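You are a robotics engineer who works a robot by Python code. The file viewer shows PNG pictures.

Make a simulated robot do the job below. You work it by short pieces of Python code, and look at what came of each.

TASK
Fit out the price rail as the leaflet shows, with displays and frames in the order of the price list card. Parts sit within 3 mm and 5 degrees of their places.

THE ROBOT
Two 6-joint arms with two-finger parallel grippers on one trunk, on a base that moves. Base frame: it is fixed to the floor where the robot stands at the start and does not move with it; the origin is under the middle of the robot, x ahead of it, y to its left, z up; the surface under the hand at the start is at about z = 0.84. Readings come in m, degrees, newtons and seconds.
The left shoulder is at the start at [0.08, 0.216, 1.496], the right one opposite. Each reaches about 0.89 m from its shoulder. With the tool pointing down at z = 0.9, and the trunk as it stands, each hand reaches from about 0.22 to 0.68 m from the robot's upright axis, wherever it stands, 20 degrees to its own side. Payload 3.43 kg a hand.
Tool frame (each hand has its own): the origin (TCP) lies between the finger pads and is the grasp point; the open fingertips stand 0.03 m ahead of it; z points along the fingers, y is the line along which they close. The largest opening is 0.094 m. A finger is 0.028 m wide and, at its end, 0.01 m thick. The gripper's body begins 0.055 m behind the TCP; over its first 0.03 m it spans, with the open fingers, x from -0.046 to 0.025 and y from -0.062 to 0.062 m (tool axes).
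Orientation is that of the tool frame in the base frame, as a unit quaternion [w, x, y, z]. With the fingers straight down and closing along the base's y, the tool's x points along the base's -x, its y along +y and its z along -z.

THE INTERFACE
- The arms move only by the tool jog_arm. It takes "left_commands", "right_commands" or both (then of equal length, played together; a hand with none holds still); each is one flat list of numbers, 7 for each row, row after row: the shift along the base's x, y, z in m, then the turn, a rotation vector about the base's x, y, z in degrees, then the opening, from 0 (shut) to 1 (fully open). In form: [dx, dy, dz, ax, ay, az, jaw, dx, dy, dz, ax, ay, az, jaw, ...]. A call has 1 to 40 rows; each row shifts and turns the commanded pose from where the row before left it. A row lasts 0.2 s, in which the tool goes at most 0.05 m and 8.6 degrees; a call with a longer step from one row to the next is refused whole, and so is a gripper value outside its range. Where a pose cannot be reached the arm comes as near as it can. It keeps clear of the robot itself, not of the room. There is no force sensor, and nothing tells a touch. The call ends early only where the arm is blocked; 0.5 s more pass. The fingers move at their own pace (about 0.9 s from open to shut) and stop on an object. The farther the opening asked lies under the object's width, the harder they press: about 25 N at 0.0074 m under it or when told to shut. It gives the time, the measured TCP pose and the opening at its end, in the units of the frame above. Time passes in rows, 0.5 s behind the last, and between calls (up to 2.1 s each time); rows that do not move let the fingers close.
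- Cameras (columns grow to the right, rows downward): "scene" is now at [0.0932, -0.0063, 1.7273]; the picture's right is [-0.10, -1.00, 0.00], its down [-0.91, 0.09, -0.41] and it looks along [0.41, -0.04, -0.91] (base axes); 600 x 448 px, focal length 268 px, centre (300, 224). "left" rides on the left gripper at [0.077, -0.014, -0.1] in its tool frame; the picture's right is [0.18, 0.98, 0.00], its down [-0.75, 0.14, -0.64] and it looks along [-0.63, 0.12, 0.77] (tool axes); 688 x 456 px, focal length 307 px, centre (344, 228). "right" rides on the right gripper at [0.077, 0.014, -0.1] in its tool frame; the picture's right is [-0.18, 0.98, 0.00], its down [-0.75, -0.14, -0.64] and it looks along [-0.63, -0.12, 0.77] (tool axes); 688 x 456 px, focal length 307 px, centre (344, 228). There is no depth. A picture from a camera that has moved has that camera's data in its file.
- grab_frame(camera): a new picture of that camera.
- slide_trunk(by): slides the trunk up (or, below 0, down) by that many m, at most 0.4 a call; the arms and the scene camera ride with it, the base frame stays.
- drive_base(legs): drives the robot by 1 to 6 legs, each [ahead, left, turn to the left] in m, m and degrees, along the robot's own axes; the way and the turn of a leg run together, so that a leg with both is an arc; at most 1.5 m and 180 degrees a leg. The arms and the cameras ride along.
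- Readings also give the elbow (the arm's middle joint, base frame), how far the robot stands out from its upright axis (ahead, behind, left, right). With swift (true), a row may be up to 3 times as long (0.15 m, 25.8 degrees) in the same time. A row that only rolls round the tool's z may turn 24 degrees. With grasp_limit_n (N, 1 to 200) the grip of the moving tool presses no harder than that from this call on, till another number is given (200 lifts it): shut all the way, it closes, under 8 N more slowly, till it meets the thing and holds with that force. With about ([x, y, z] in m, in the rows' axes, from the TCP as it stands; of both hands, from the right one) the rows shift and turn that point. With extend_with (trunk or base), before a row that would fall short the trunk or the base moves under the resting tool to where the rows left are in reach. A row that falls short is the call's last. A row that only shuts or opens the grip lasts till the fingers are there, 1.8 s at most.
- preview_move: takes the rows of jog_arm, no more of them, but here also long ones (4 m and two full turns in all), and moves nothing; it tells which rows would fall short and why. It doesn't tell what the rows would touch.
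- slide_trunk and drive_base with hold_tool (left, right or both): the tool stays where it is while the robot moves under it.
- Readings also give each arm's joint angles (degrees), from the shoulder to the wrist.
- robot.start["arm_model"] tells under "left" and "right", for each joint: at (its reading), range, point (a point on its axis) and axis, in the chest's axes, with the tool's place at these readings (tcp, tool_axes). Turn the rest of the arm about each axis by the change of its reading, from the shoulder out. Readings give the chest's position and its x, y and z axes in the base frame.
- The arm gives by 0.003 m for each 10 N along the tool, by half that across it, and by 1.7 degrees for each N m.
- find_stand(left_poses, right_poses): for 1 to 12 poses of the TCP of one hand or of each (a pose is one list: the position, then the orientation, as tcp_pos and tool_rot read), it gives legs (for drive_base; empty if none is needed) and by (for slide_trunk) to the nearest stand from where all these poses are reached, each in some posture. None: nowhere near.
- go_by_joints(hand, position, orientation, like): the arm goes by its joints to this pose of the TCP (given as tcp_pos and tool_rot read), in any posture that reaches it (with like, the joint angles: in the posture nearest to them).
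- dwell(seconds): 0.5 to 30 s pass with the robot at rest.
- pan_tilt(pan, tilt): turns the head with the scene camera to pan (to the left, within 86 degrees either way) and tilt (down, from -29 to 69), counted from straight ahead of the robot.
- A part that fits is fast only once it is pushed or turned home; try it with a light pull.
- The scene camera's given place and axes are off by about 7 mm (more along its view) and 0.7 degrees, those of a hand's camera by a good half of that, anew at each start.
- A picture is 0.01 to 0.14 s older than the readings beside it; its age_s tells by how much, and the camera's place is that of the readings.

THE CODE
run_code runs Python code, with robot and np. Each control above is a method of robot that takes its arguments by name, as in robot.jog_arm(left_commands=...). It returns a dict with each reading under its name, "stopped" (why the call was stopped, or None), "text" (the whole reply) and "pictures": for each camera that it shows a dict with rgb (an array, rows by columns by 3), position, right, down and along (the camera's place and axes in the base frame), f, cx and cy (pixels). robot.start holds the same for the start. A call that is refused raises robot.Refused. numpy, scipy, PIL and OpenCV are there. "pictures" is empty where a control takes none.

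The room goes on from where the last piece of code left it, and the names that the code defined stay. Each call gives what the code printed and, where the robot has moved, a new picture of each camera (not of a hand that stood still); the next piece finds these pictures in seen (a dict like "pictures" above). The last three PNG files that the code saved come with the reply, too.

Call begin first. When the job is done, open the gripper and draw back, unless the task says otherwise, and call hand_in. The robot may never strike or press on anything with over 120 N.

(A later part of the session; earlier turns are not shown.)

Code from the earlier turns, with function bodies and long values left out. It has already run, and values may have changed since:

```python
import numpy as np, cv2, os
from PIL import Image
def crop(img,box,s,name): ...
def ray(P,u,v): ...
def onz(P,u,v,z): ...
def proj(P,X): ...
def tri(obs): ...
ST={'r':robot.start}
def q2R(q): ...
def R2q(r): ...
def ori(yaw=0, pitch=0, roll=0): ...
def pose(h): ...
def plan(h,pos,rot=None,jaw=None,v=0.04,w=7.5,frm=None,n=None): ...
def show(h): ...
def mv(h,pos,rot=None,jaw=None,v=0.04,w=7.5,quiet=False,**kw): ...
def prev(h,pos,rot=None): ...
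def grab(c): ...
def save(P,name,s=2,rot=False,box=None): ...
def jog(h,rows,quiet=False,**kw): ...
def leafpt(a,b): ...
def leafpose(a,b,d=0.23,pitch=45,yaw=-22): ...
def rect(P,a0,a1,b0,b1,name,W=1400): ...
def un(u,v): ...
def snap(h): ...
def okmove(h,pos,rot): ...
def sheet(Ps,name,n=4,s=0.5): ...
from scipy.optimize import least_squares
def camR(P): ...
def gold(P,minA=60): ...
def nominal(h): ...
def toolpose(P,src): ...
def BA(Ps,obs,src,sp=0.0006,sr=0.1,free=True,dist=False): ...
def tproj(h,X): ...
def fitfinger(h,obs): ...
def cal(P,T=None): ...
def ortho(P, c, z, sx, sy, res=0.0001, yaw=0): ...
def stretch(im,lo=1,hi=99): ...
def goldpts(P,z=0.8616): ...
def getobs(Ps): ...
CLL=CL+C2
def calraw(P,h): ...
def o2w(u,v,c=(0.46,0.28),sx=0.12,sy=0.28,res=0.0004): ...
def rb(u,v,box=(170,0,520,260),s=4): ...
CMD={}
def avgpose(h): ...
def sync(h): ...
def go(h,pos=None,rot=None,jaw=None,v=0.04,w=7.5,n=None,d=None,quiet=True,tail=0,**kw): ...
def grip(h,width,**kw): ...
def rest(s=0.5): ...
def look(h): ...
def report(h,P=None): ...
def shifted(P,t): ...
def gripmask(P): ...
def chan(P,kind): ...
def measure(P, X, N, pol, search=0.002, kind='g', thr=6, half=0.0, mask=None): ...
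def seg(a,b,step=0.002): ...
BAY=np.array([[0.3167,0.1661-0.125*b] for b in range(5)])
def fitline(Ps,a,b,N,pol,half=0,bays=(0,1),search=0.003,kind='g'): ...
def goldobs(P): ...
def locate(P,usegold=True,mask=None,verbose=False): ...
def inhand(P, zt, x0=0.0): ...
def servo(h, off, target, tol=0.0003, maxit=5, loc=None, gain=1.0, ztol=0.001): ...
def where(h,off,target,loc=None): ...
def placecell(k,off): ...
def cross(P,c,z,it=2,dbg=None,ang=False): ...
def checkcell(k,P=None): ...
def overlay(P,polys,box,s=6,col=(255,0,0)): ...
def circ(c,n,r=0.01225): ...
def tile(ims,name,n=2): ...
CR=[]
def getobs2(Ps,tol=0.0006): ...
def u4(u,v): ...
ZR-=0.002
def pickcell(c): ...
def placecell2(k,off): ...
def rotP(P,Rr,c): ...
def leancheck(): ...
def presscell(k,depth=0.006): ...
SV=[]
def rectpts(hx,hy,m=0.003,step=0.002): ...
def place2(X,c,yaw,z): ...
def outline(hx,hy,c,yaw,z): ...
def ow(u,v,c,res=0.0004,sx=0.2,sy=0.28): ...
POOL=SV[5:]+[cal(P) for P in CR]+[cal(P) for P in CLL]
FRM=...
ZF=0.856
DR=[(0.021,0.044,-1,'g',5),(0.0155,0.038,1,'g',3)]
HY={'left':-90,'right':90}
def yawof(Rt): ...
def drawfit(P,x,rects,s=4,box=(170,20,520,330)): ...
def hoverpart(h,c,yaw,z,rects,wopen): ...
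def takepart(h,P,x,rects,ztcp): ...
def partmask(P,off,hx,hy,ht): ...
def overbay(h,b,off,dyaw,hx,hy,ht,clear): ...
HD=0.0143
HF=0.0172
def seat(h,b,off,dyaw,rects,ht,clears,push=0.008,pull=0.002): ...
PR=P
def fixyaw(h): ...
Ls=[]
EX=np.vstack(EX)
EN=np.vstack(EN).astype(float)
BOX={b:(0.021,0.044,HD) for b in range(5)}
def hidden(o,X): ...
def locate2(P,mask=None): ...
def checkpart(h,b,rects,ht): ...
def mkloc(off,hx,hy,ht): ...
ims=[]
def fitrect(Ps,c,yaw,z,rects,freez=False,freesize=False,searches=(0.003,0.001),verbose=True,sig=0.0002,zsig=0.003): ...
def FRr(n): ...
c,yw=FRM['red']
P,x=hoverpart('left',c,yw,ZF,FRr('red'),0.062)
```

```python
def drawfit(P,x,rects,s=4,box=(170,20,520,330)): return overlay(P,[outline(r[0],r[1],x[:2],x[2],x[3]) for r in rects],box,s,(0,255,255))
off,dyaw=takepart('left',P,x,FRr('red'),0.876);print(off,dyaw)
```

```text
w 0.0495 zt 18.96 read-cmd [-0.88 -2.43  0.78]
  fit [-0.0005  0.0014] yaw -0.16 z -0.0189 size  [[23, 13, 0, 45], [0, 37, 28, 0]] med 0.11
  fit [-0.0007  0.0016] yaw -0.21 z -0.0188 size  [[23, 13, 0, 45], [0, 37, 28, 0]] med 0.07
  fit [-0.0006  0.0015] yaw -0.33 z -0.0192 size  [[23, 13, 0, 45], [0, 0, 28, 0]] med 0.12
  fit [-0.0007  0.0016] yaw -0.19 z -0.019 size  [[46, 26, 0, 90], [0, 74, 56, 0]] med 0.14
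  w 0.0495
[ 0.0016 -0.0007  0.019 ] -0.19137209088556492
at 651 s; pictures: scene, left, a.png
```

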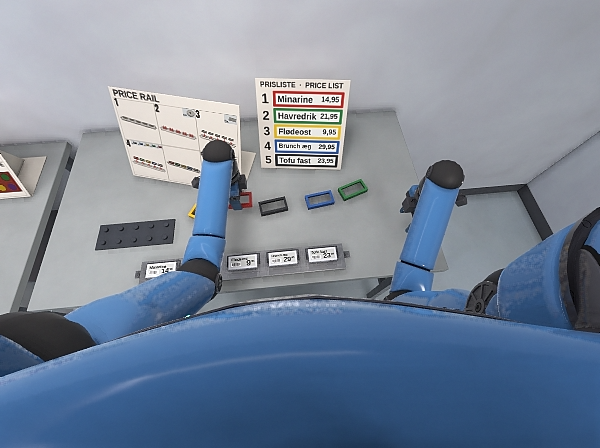

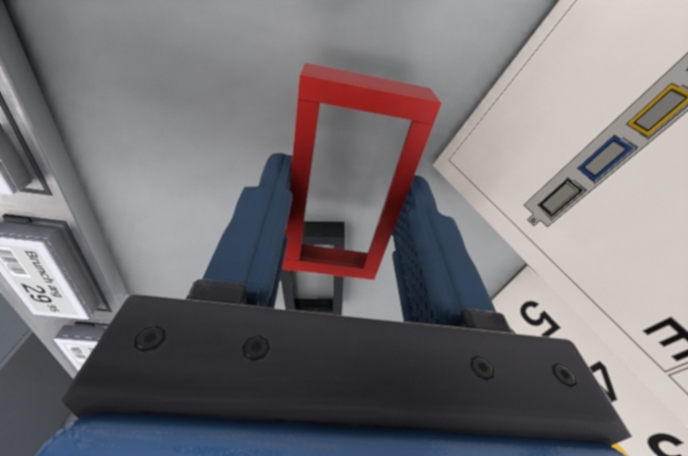

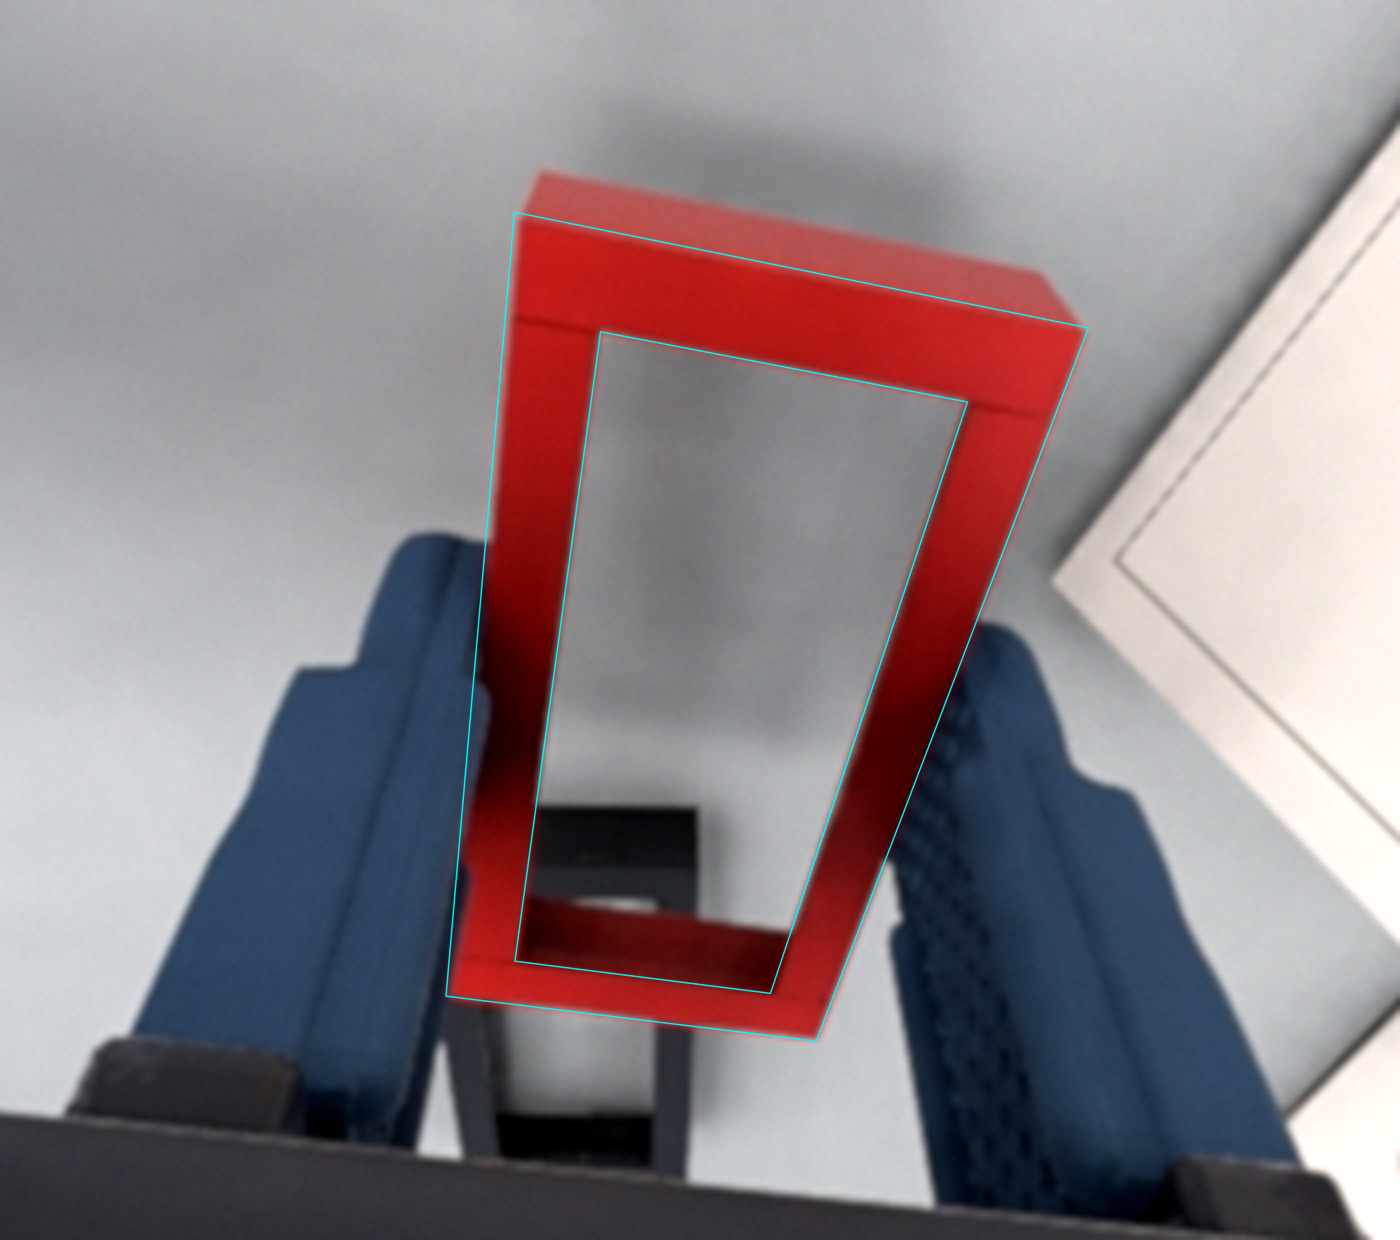

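```python
h='left';b=0
off[1]=-0.0004;dyaw=0.0
fixyaw(h);go(h,d=(-0.04,0,0.012))
top=np.array([*BAY[b],ZR+HF]);ro=ori(HY[h]-dyaw);o=ro.apply(off);loc=mkloc(off,0.0251,0.0481,HF)
go(h,top-o+[0,0,0.045],ro);go(h,top-o+[0,0,0.020],v=0.008)
P,err=servo(h,off,top+[0,0,0.018],tol=0.0005,ztol=0.0015,gain=0.6,maxit=5,loc=loc)
Image.fromarray(overlay(P,[outline(0.0155,0.038,BAY[b],0,ZR+HD),outline(0.0291,0.0522,BAY[b],0,ZR)],(170,20,520,330),4,(0,255,255))).save('a.png')
```

```text
err [ 0.25  2.49 -1.7 ] (20, 14) rot [ 0.05 -0.06  0.02]
  err [ 0.34  0.91 -1.92] (21, 14) rot [ 0.01 -0.1   0.1 ]
  err [ 0.74 -0.15 -0.82] (20, 14) rot [ 0.01 -0.13  0.14]
  err [-0.3  -0.06  0.46] (19, 14) rot [ 0.05 -0.11  0.16]
at 657 s; pictures: scene, left, a.png
```

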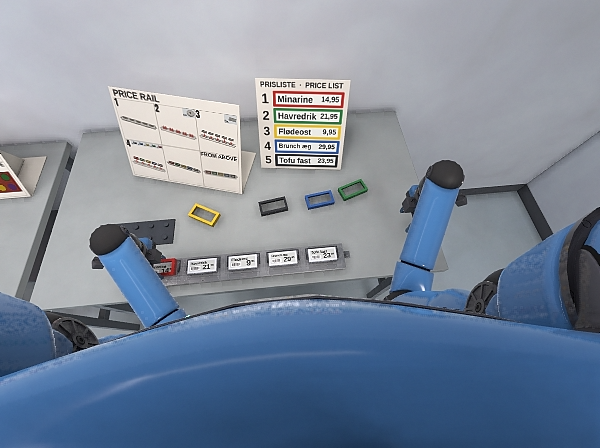

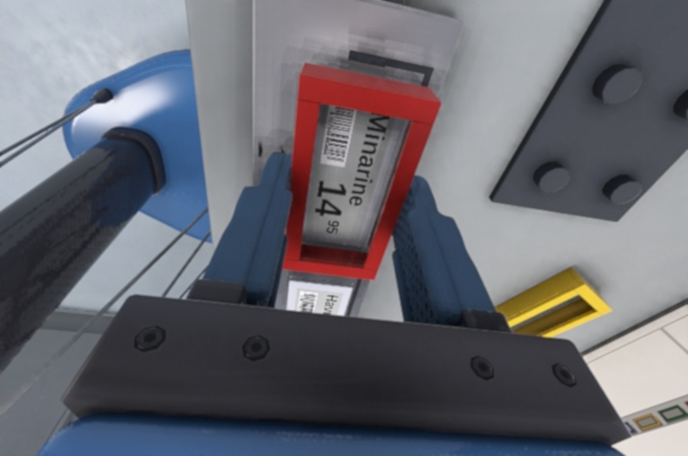

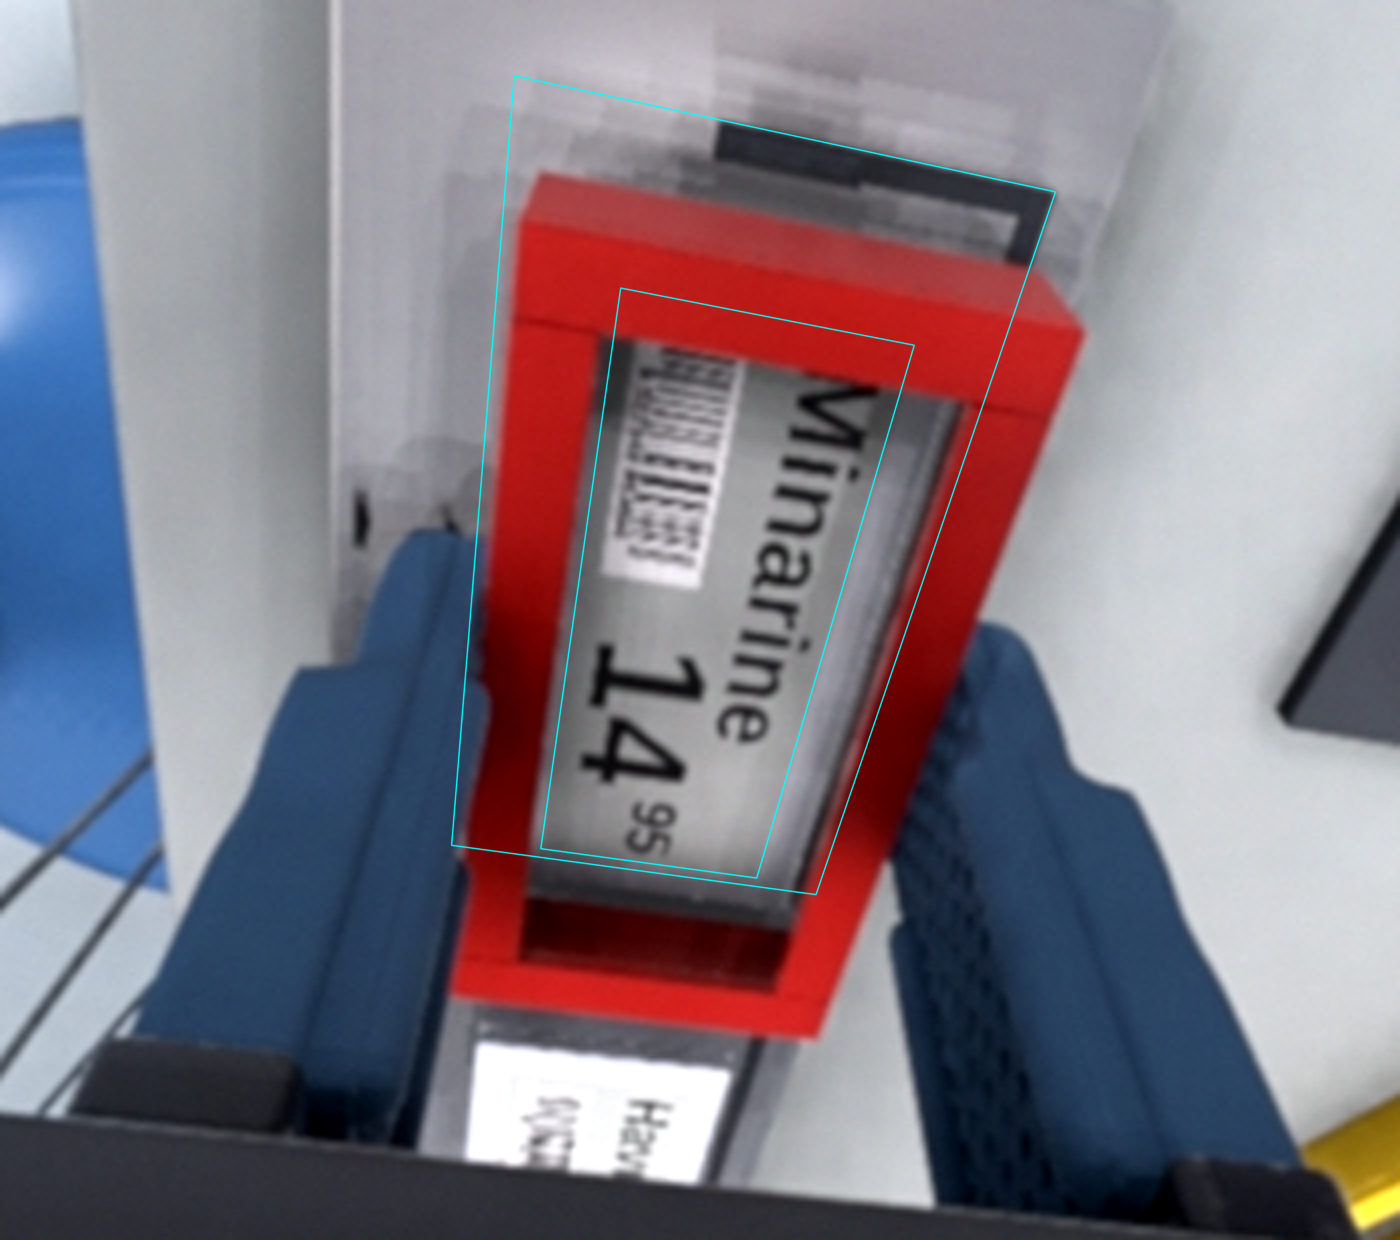

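```python
P,e=where(h,off,top,loc);z0=(P['T'][0]-CMD[h][0])[2]
for dz in (-0.003,-0.003,-0.003,-0.003,-0.003,-0.002,-0.002,-0.002,-0.002,-0.002):
    go(h,d=(-e[0]*0.4,-e[1]*0.4,dz),v=0.003);P,e=where(h,off,top,loc)
    d_=(P['T'][0]-CMD[h][0])[2]-z0
    if e[2]>0.002 and d_>0.0025: print('caught');break
    if d_>0.007: break
```

```text
at [ 0.3   0.06 17.54] tcp-cmd [-0.53 -1.9   0.2 ] (19, 14) rot [ 0.05 -0.11  0.16] w 0.0495
  at [ 0.15  0.08 14.91] tcp-cmd [-0.56 -1.85  0.57] (19, 14) rot [ 0.02 -0.14  0.22] w 0.0495
  at [-0.45 -0.23 12.12] tcp-cmd [-1.07 -2.16  0.78] (19, 14) rot [ 0.11 -0.04  0.17] w 0.0495
  at [ 0.1  -0.37  8.76] tcp-cmd [-0.72 -2.38  0.42] (19, 14) rot [ 0.06 -0.07  0.13] w 0.0495
  at [-0.49 -0.18  5.28] tcp-cmd [-1.26 -2.3  -0.05] (21, 14) rot [-0.06 -0.08  0.17] w 0.0495
  at [-0.23 -0.05  3.32] tcp-cmd [-1.21 -2.24  0.98] (27, 14) rot [-0.05 -0.12  0.14] w 0.0495
  at [ 0.02 -0.18  0.7 ] tcp-cmd [-1.05 -2.4   0.36] (26, 28) rot [-0.01 -0.11  0.16] w 0.0495
  at [-0.11  0.31  0.86] tcp-cmd [-1.1  -1.95  2.53] (25, 28) rot [-0.1   0.1   0.18] w 0.0495
  at [-0.07  0.3   0.86] tcp-cmd [-1.11 -1.84  4.53] (25, 28) rot [-0.1   0.09  0.18] w 0.0495
  at [-0.1   0.31  0.78] tcp-cmd [-1.18 -1.7   6.45] (26, 28) rot [-0.14  0.05  0.18] w 0.0495
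  at [-0.06  0.28  0.76] tcp-cmd [-1.18 -1.6   8.43] (25, 28) rot [-0.13  0.05  0.18] w 0.0495
at 664 s; pictures: scene, left
```

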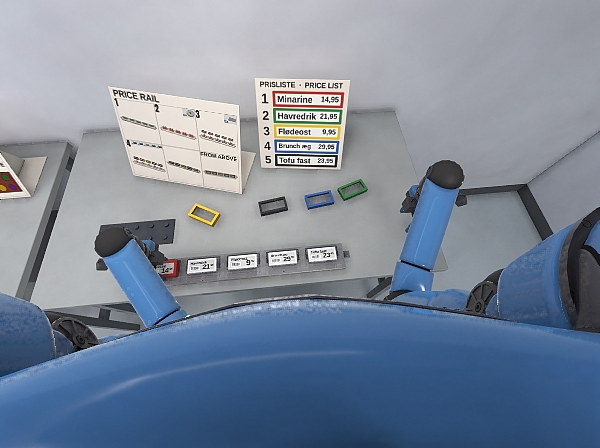

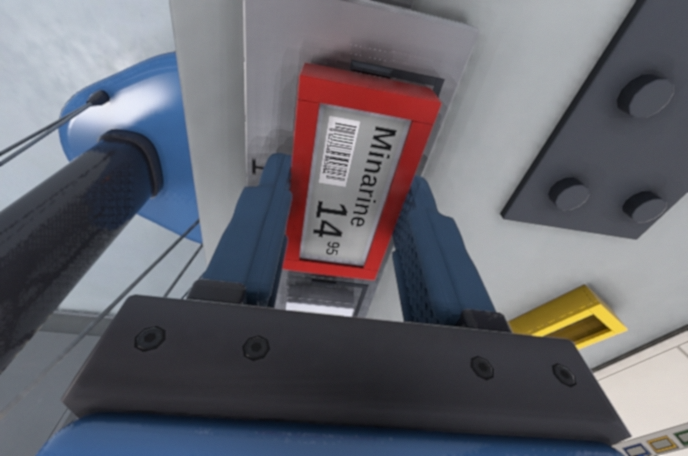

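```python
dz=(P['T'][0]-CMD[h][0])[2]-0.0004
go(h,d=(0,0,dz+0.002),v=0.002,tail=1);P,e2=where(h,off,top,loc)
print('rise',(e2[2]-e[2])*1000)
go(h,d=(0,0,-0.010),v=0.002,tail=2);P,e=where(h,off,top,loc)
go(h,d=(0,0,0.006),v=0.003);grip(h,0.064);go(h,d=(0,0,0.03),v=0.008)
BOX[0]=(0.0251,0.0481,0.018)
P,x=checkpart(h,0,FRr('red'),0.018)
go(h,(0.345,BAY[0][1]+0.01,0.93),ori(0),jaw=1);P,x=checkpart(h,0,FRr('red'),0.018)
go(h,(0.345,BAY[0][1]-0.02,0.925),ori(0,18));rest();P,x=checkpart(h,0,FRr('red'),0.018)
Image.fromarray(overlay(P,[outline(0.0251,0.0481,BAY[0],0,ZR),outline(0.0251,0.0481,BAY[0],0,ZR+0.018)],(200,0,600,190),3.5,(0,255,255))[::-1,::-1]).save('a.png')
```

```text
at [-0.12  0.31  0.83] tcp-cmd [-1.24 -1.57 -1.53] (26, 28) rot [-0.14  0.06  0.19] w 0.0495
rise 0.07360563526470632
  at [-0.04  0.26  0.81] tcp-cmd [-1.16 -1.66  8.45] (25, 28) rot [-0.03  0.05  0.19] w 0.0495
  bay 1 off [-0.11  0.44] yaw 0.18 height 18.39 (33, 28) [0.36 0.16 0.82] 0.07
  bay 1 off [-0.09 -0.16] yaw 0.08 height 17.22 (14, 14) [-0.09 -0.57 -0.03] 0.04
  bay 1 off [-0.02 -0.15] yaw 0.16 height 17.09 (21, 28) [-0.31 -0.77 -0.8 ] 0.13
at 674 s; pictures: scene, left, a.png
```

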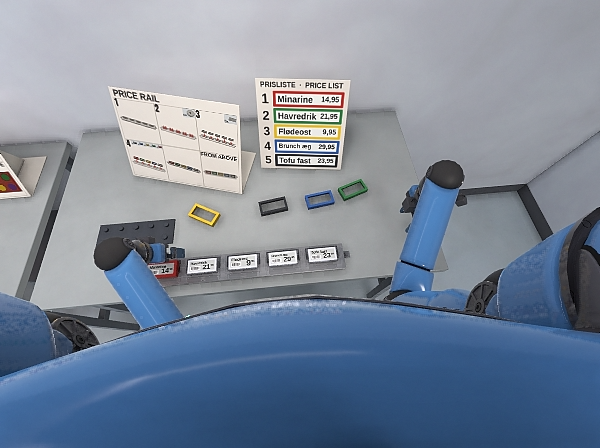

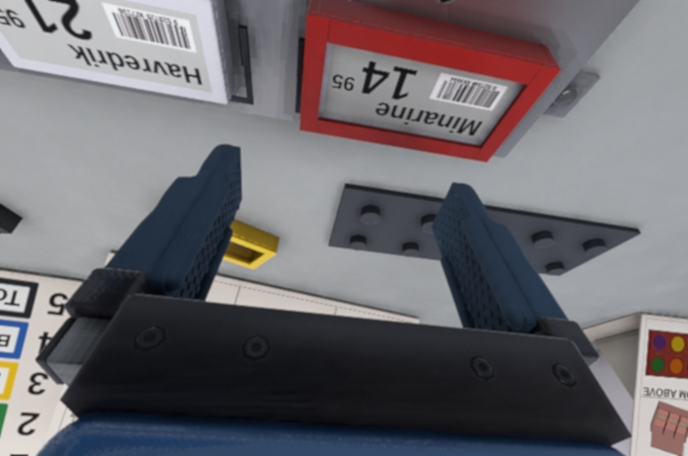

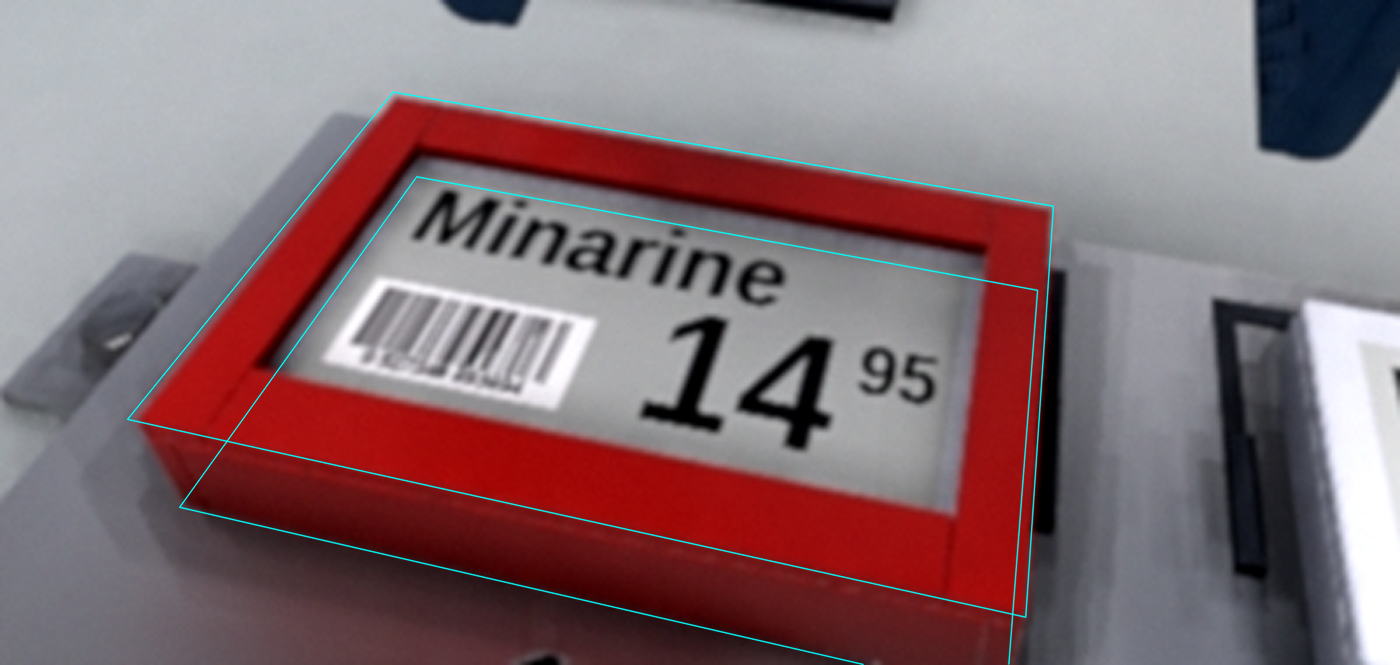

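```python
go('left',(0.40,0.10,0.97),ori(0,10));go('right',(0.40,-0.55,0.97),ori(60))
r=robot.drive_base(legs=[[0,0.15,0]]);ST['r']=r;print(r['stopped'],r['robot x, y, heading']);rest()
sync('left');sync('right')
c,yw=FRM['green']
prev('right',(c[0],c[1],0.876),ori(90+yw));prev('right',(*BAY[1],0.885),ori(90))
P,x=hoverpart('right',c,yw,ZF,FRr('green'),0.062)
Image.fromarray(drawfit(P,x,FRr('green'),3,(60,20,520,330))).save('b.png')
```

```text
None [-0.0295, -0.0726, -0.0]
every row is in reach
every row is in reach
  fit [ 0.5547 -0.4766] yaw 19.39 z 0.856 size  [[46, 46, 45, 0], [0, 0, 0, 28]] med 0.17
  rel [-2.79  0.49] dyaw 0.26
  fit [ 0.5545 -0.4772] yaw 19.31 z 0.856 size  [[46, 46, 45, 0], [0, 0, 0, 28]] med 0.16
  rel [-0.36  0.18] dyaw -0.28
at 682 s; pictures: scene, right, left, b.png
```

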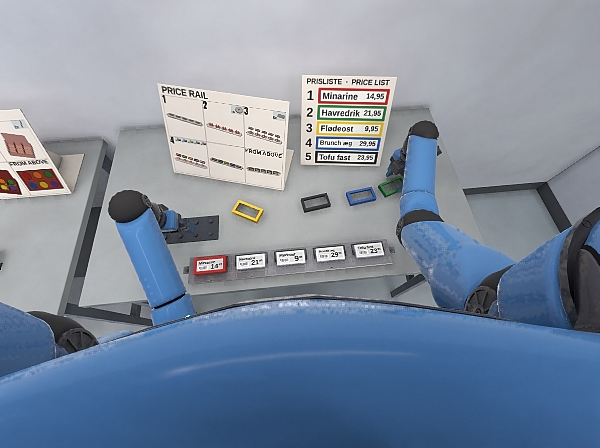

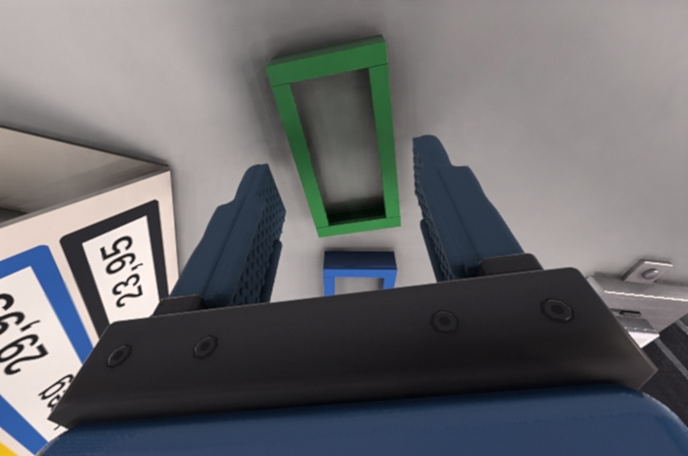

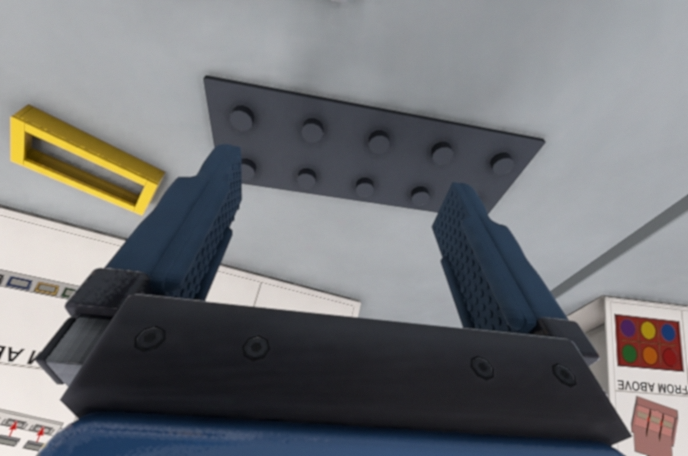

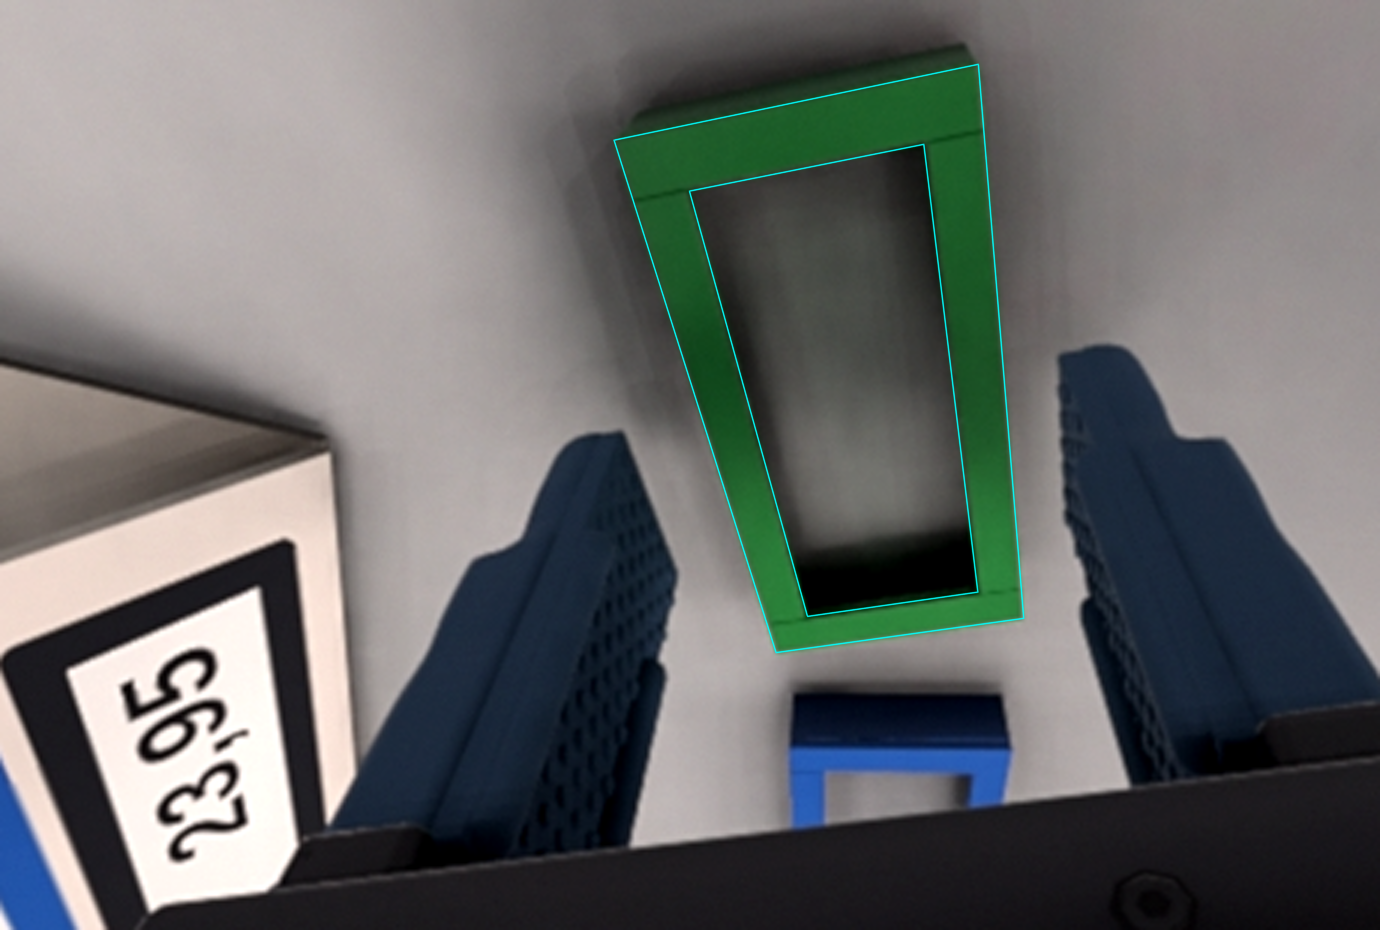

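```python
def seatframe(h,b,off,name):
    off=off.copy();off[1]=-0.0004 if h=='left' else -0.0002
    fixyaw(h);go(h,d=(-0.03,0,0.012))
    top=np.array([*BAY[b],ZR+0.0175]);ro=ori(HY[h]);o=ro.apply(off);loc=mkloc(off,0.0251,0.0481,HF)
    go(h,top-o+[0,0,0.045],ro);fixyaw(h);go(h,top-o+[0,0,0.021],ro,v=0.008)
    P,err=servo(h,off,top+[0,0,0.018],tol=0.0005,ztol=0.0015,gain=0.6,maxit=6,loc=loc)
    assert np.hypot(*err[:2])<0.0009
    P,e=where(h,off,top,loc);z0=(P['T'][0]-CMD[h][0])[2]
    for i in range(14):
        k=0.4 if e[2]>0.002 else 0
        go(h,d=(-e[0]*k,-e[1]*k,-0.003),v=0.003);P,e=where(h,off,top,loc)
        d_=(P['T'][0]-CMD[h][0])[2]-z0
        assert not(e[2]>0.002 and d_>0.0025),'caught'
        if d_>0.007: break
    go(h,d=(0,0,d_+0.002),v=0.002,tail=1);P,e2=where(h,off,top,loc)
    print('  pull: rise',round((e2[2]-e[2])*1000,2),'tension',round((z0-(P['T'][0]-CMD[h][0])[2])*1000,2))
    go(h,d=(0,0,-0.010),v=0.002,tail=2);P,e=where(h,off,top,loc)
    go(h,d=(0,0,0.006),v=0.003);grip(h,0.064);go(h,d=(0,0,0.03),v=0.008)
    BOX[b]=(0.0251,0.0481,0.0175)
    return checkpart(h,b,FRr(name),0.0175)
off,dyaw=takepart('right',P,x,FRr('green'),0.876);print(off,dyaw)
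go('left',(0.38,0.33,0.97))
P,x=seatframe('right',1,off,'green')
```

```text
w 0.0493 zt 19.51 read-cmd [ 0.7  -0.03 -0.56]
  fit [ 0.0001 -0.    ] yaw 0.25 z -0.019 size  [[22, 13, 45, 0], [0, 0, 0, 28]] med 0.07
  fit [-0.0001 -0.0003] yaw 0.29 z -0.0183 size  [[22, 13, 45, 0], [0, 0, 0, 28]] med 0.12
  fit [-0.     -0.0002] yaw 0.13 z -0.0188 size  [[22, 13, 45, 0], [0, 0, 0, 28]] med 0.1
  fit [-0.     -0.0002] yaw 0.22 z -0.0186 size  [[44, 26, 90, 0], [0, 0, 0, 56]] med 0.18
  w 0.0493
[0.0002 0.     0.0186] 0.22198355163090372
  err [-0.71  0.87 -3.7 ] (11, 14) rot [ 0.16  0.3  -0.02]
  err [-0.2   0.04 -2.1 ] (11, 14) rot [ 0.18  0.27 -0.  ]
  err [-0.44  0.18 -0.61] (11, 14) rot [0.2  0.32 0.08]
  at [ 0.44 -0.18 18.61] tcp-cmd [ 1.1  -0.79  1.09] (11, 14) rot [0.2  0.32 0.08] w 0.0493
  at [ 0.04  0.14 15.46] tcp-cmd [ 0.87 -0.55  0.94] (11, 14) rot [ 0.2   0.31 -0.03] w 0.0493
  at [ 0.29  0.31 11.53] tcp-cmd [ 1.12 -0.32  0.01] (13, 14) rot [0.2  0.27 0.05] w 0.0493
  at [-0.45  0.35  8.7 ] tcp-cmd [ 0.49 -0.16  0.18] (13, 14) rot [0.22 0.27 0.12] w 0.0493
  at [-0.4  -0.12  6.66] tcp-cmd [ 0.37 -0.47  1.14] (14, 14) rot [ 0.17  0.28 -0.01] w 0.0493
  at [-0.1  -0.08  3.67] tcp-cmd [ 0.52 -0.49  1.16] (21, 18) rot [ 0.2   0.31 -0.03] w 0.0493
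  at [-0.03 -0.28  0.52] tcp-cmd [ 0.43 -0.71  1.  ] (14, 16) rot [ 0.14 -0.05  0.  ] w 0.0493
  at [-0.   -0.26  0.49] tcp-cmd [ 0.46 -0.68  3.97] (14, 17) rot [ 0.13 -0.05  0.  ] w 0.0493
  at [-0.02 -0.29  0.5 ] tcp-cmd [ 0.43 -0.72  6.98] (14, 17) rot [ 0.16 -0.06  0.01] w 0.0493
  at [-0.02 -0.28  0.49] tcp-cmd [ 0.44 -0.7   9.97] (14, 17) rot [ 0.14 -0.06  0.01] w 0.0493
  at [-0.02 -0.28  0.52] tcp-cmd [ 0.44 -0.71 -0.88] (14, 17) rot [ 0.14 -0.04  0.01] w 0.0493
  pull: rise 0.03 tension 1.97
  at [-0.02 -0.3   0.51] tcp-cmd [ 0.44 -0.73  9.11] (14, 17) rot [ 0.16 -0.06  0.01] w 0.0493
  bay 2 off [-0.03 -0.39] yaw -0.06 height 18.15 (24, 28) [-0.79 -0.87 -0.49] 0.07
at 707 s; pictures: scene, right, left, a.png
```

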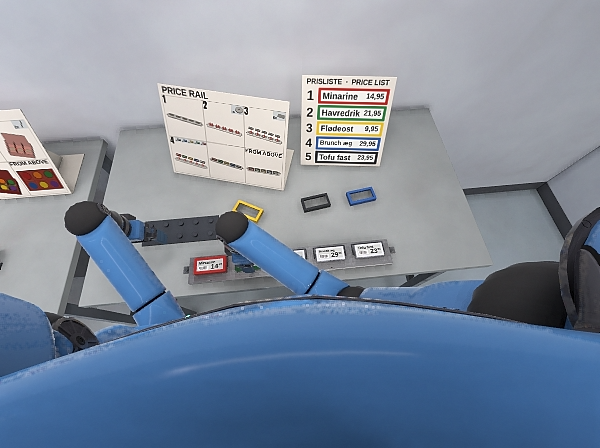

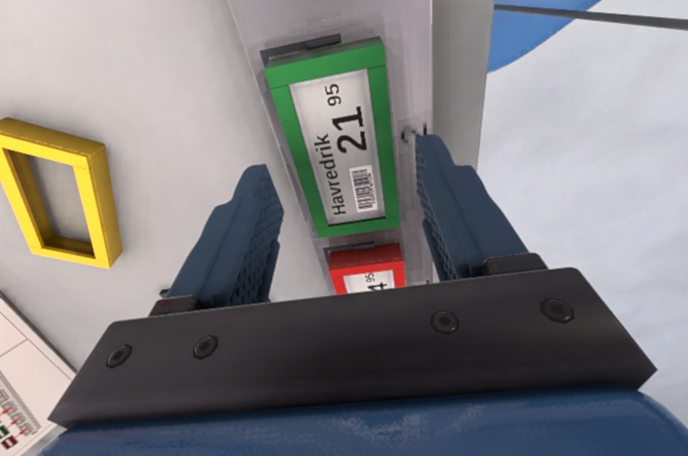

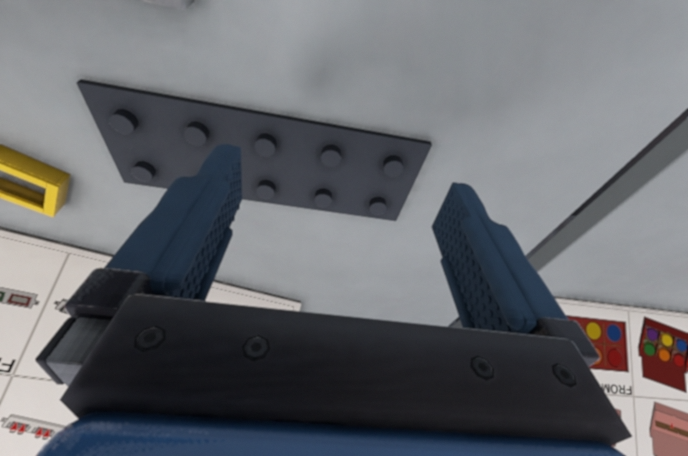

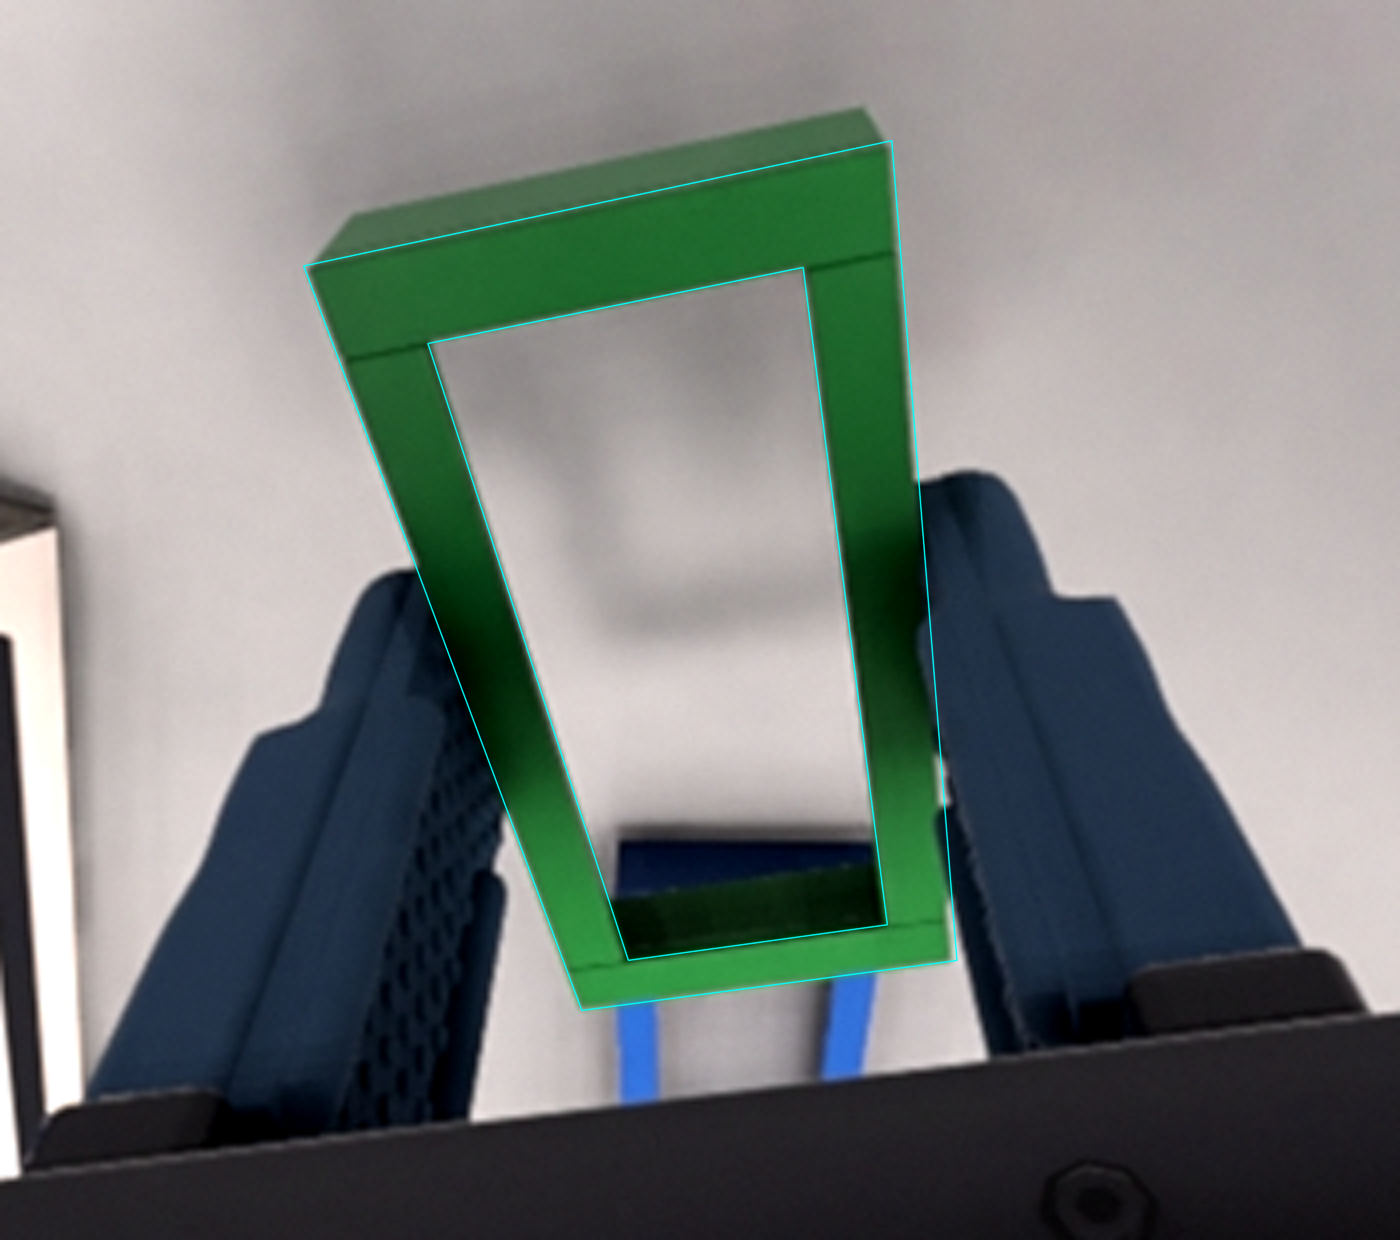

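```python
go('right',d=(0,0,0.03),v=0.015);go('right',(0.40,-0.40,0.95))
go('left',(0.42,0.2,0.95),ori(-60));fixyaw('left')
c,yw=FRM['yellow']
P,x=hoverpart('left',c,yw,ZF,FRr('yellow'),0.062)
off,dyaw=takepart('left',P,x,FRr('yellow'),0.876);print(off,dyaw)
P,x=seatframe('left',2,off,'yellow')
```

```text
fit [0.5034 0.0497] yaw -29.62 z 0.856 size  [[46, 46, 0, 45], [0, 0, 28, 0]] med 0.13
  rel [-0.72 -0.31] dyaw -0.25
  w 0.0492 zt 19.5 read-cmd [ 1.26  0.37 -0.52]
  fit [-0.0005 -0.0003] yaw -0.24 z -0.0192 size  [[22, 12, 0, 45], [0, 37, 28, 0]] med 0.09
  fit [-0.0007 -0.0001] yaw -0.28 z -0.0191 size  [[22, 12, 0, 45], [0, 37, 28, 0]] med 0.13
  fit [-0.0006 -0.0001] yaw -0.35 z -0.0191 size  [[22, 12, 0, 45], [0, 0, 28, 0]] med 0.1
  fit [-0.0008 -0.0001] yaw -0.26 z -0.019 size  [[44, 24, 0, 90], [0, 74, 56, 0]] med 0.13
  w 0.0492
[-0.0001 -0.0008  0.019 ] -0.25767130080271333
  err [ 0.    0.03 -3.85] (24, 22) rot [-0.18 -0.14 -0.12]
  err [-0.38  0.41 -0.8 ] (25, 21) rot [-0.15 -0.22 -0.11]
  err [-0.35  0.33 -0.82] (25, 21) rot [-0.15 -0.22 -0.11]
  at [ 0.34 -0.33 18.81] tcp-cmd [ 0.49 -0.54  0.6 ] (25, 21) rot [-0.15 -0.22 -0.11] w 0.0492
  at [ 0.22  0.23 15.03] tcp-cmd [ 0.52 -0.12 -0.18] (24, 25) rot [-0.14 -0.18 -0.09] w 0.0492
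  at [-0.11 -0.05 11.61] tcp-cmd [ 0.29 -0.33 -0.6 ] (24, 25) rot [-0.08 -0.15 -0.12] w 0.0492
  at [-0.36 -0.2   8.64] tcp-cmd [ 0.01 -0.47 -0.57] (23, 25) rot [-0.17 -0.13 -0.12] w 0.0492
  at [-0.16 -0.22  6.75] tcp-cmd [ 0.04 -0.56  0.55] (23, 25) rot [-0.17 -0.18 -0.12] w 0.0492
  at [0.22 0.71 3.4 ] tcp-cmd [0.38 0.26 0.19] (31, 28) rot [-0.11 -0.14 -0.11] w 0.0492
  at [ 0.17 -0.19  0.88] tcp-cmd [ 0.42 -0.34  0.67] (31, 36) rot [-0.14 -0.14 -0.14] w 0.0492
  at [-0.01  0.28  0.37] tcp-cmd [0.33 0.04 3.16] (28, 42) rot [ 0.11  0.14 -0.12] w 0.0492
  at [-0.03  0.28  0.35] tcp-cmd [0.3  0.04 6.14] (27, 42) rot [ 0.1   0.13 -0.11] w 0.0492
  at [-0.05  0.27  0.1 ] tcp-cmd [0.2  0.08 8.89] (28, 42) rot [-0.02 -0.12 -0.11] w 0.0492
  at [-0.06  0.27  0.14] tcp-cmd [ 0.19  0.08 -1.36] (28, 42) rot [-0.02 -0.12 -0.11] w 0.0492
  pull: rise 0.04 tension 1.96
  at [-0.05  0.29  0.11] tcp-cmd [0.2  0.1  8.61] (28, 42) rot [-0.04 -0.14 -0.11] w 0.0492
  bay 3 off [-0.21  0.42] yaw -0.19 height 18.26 (38, 37) [ 0.25 -0.35 -0.46] 0.07
at 739 s; pictures: scene, right, left, a.png
```

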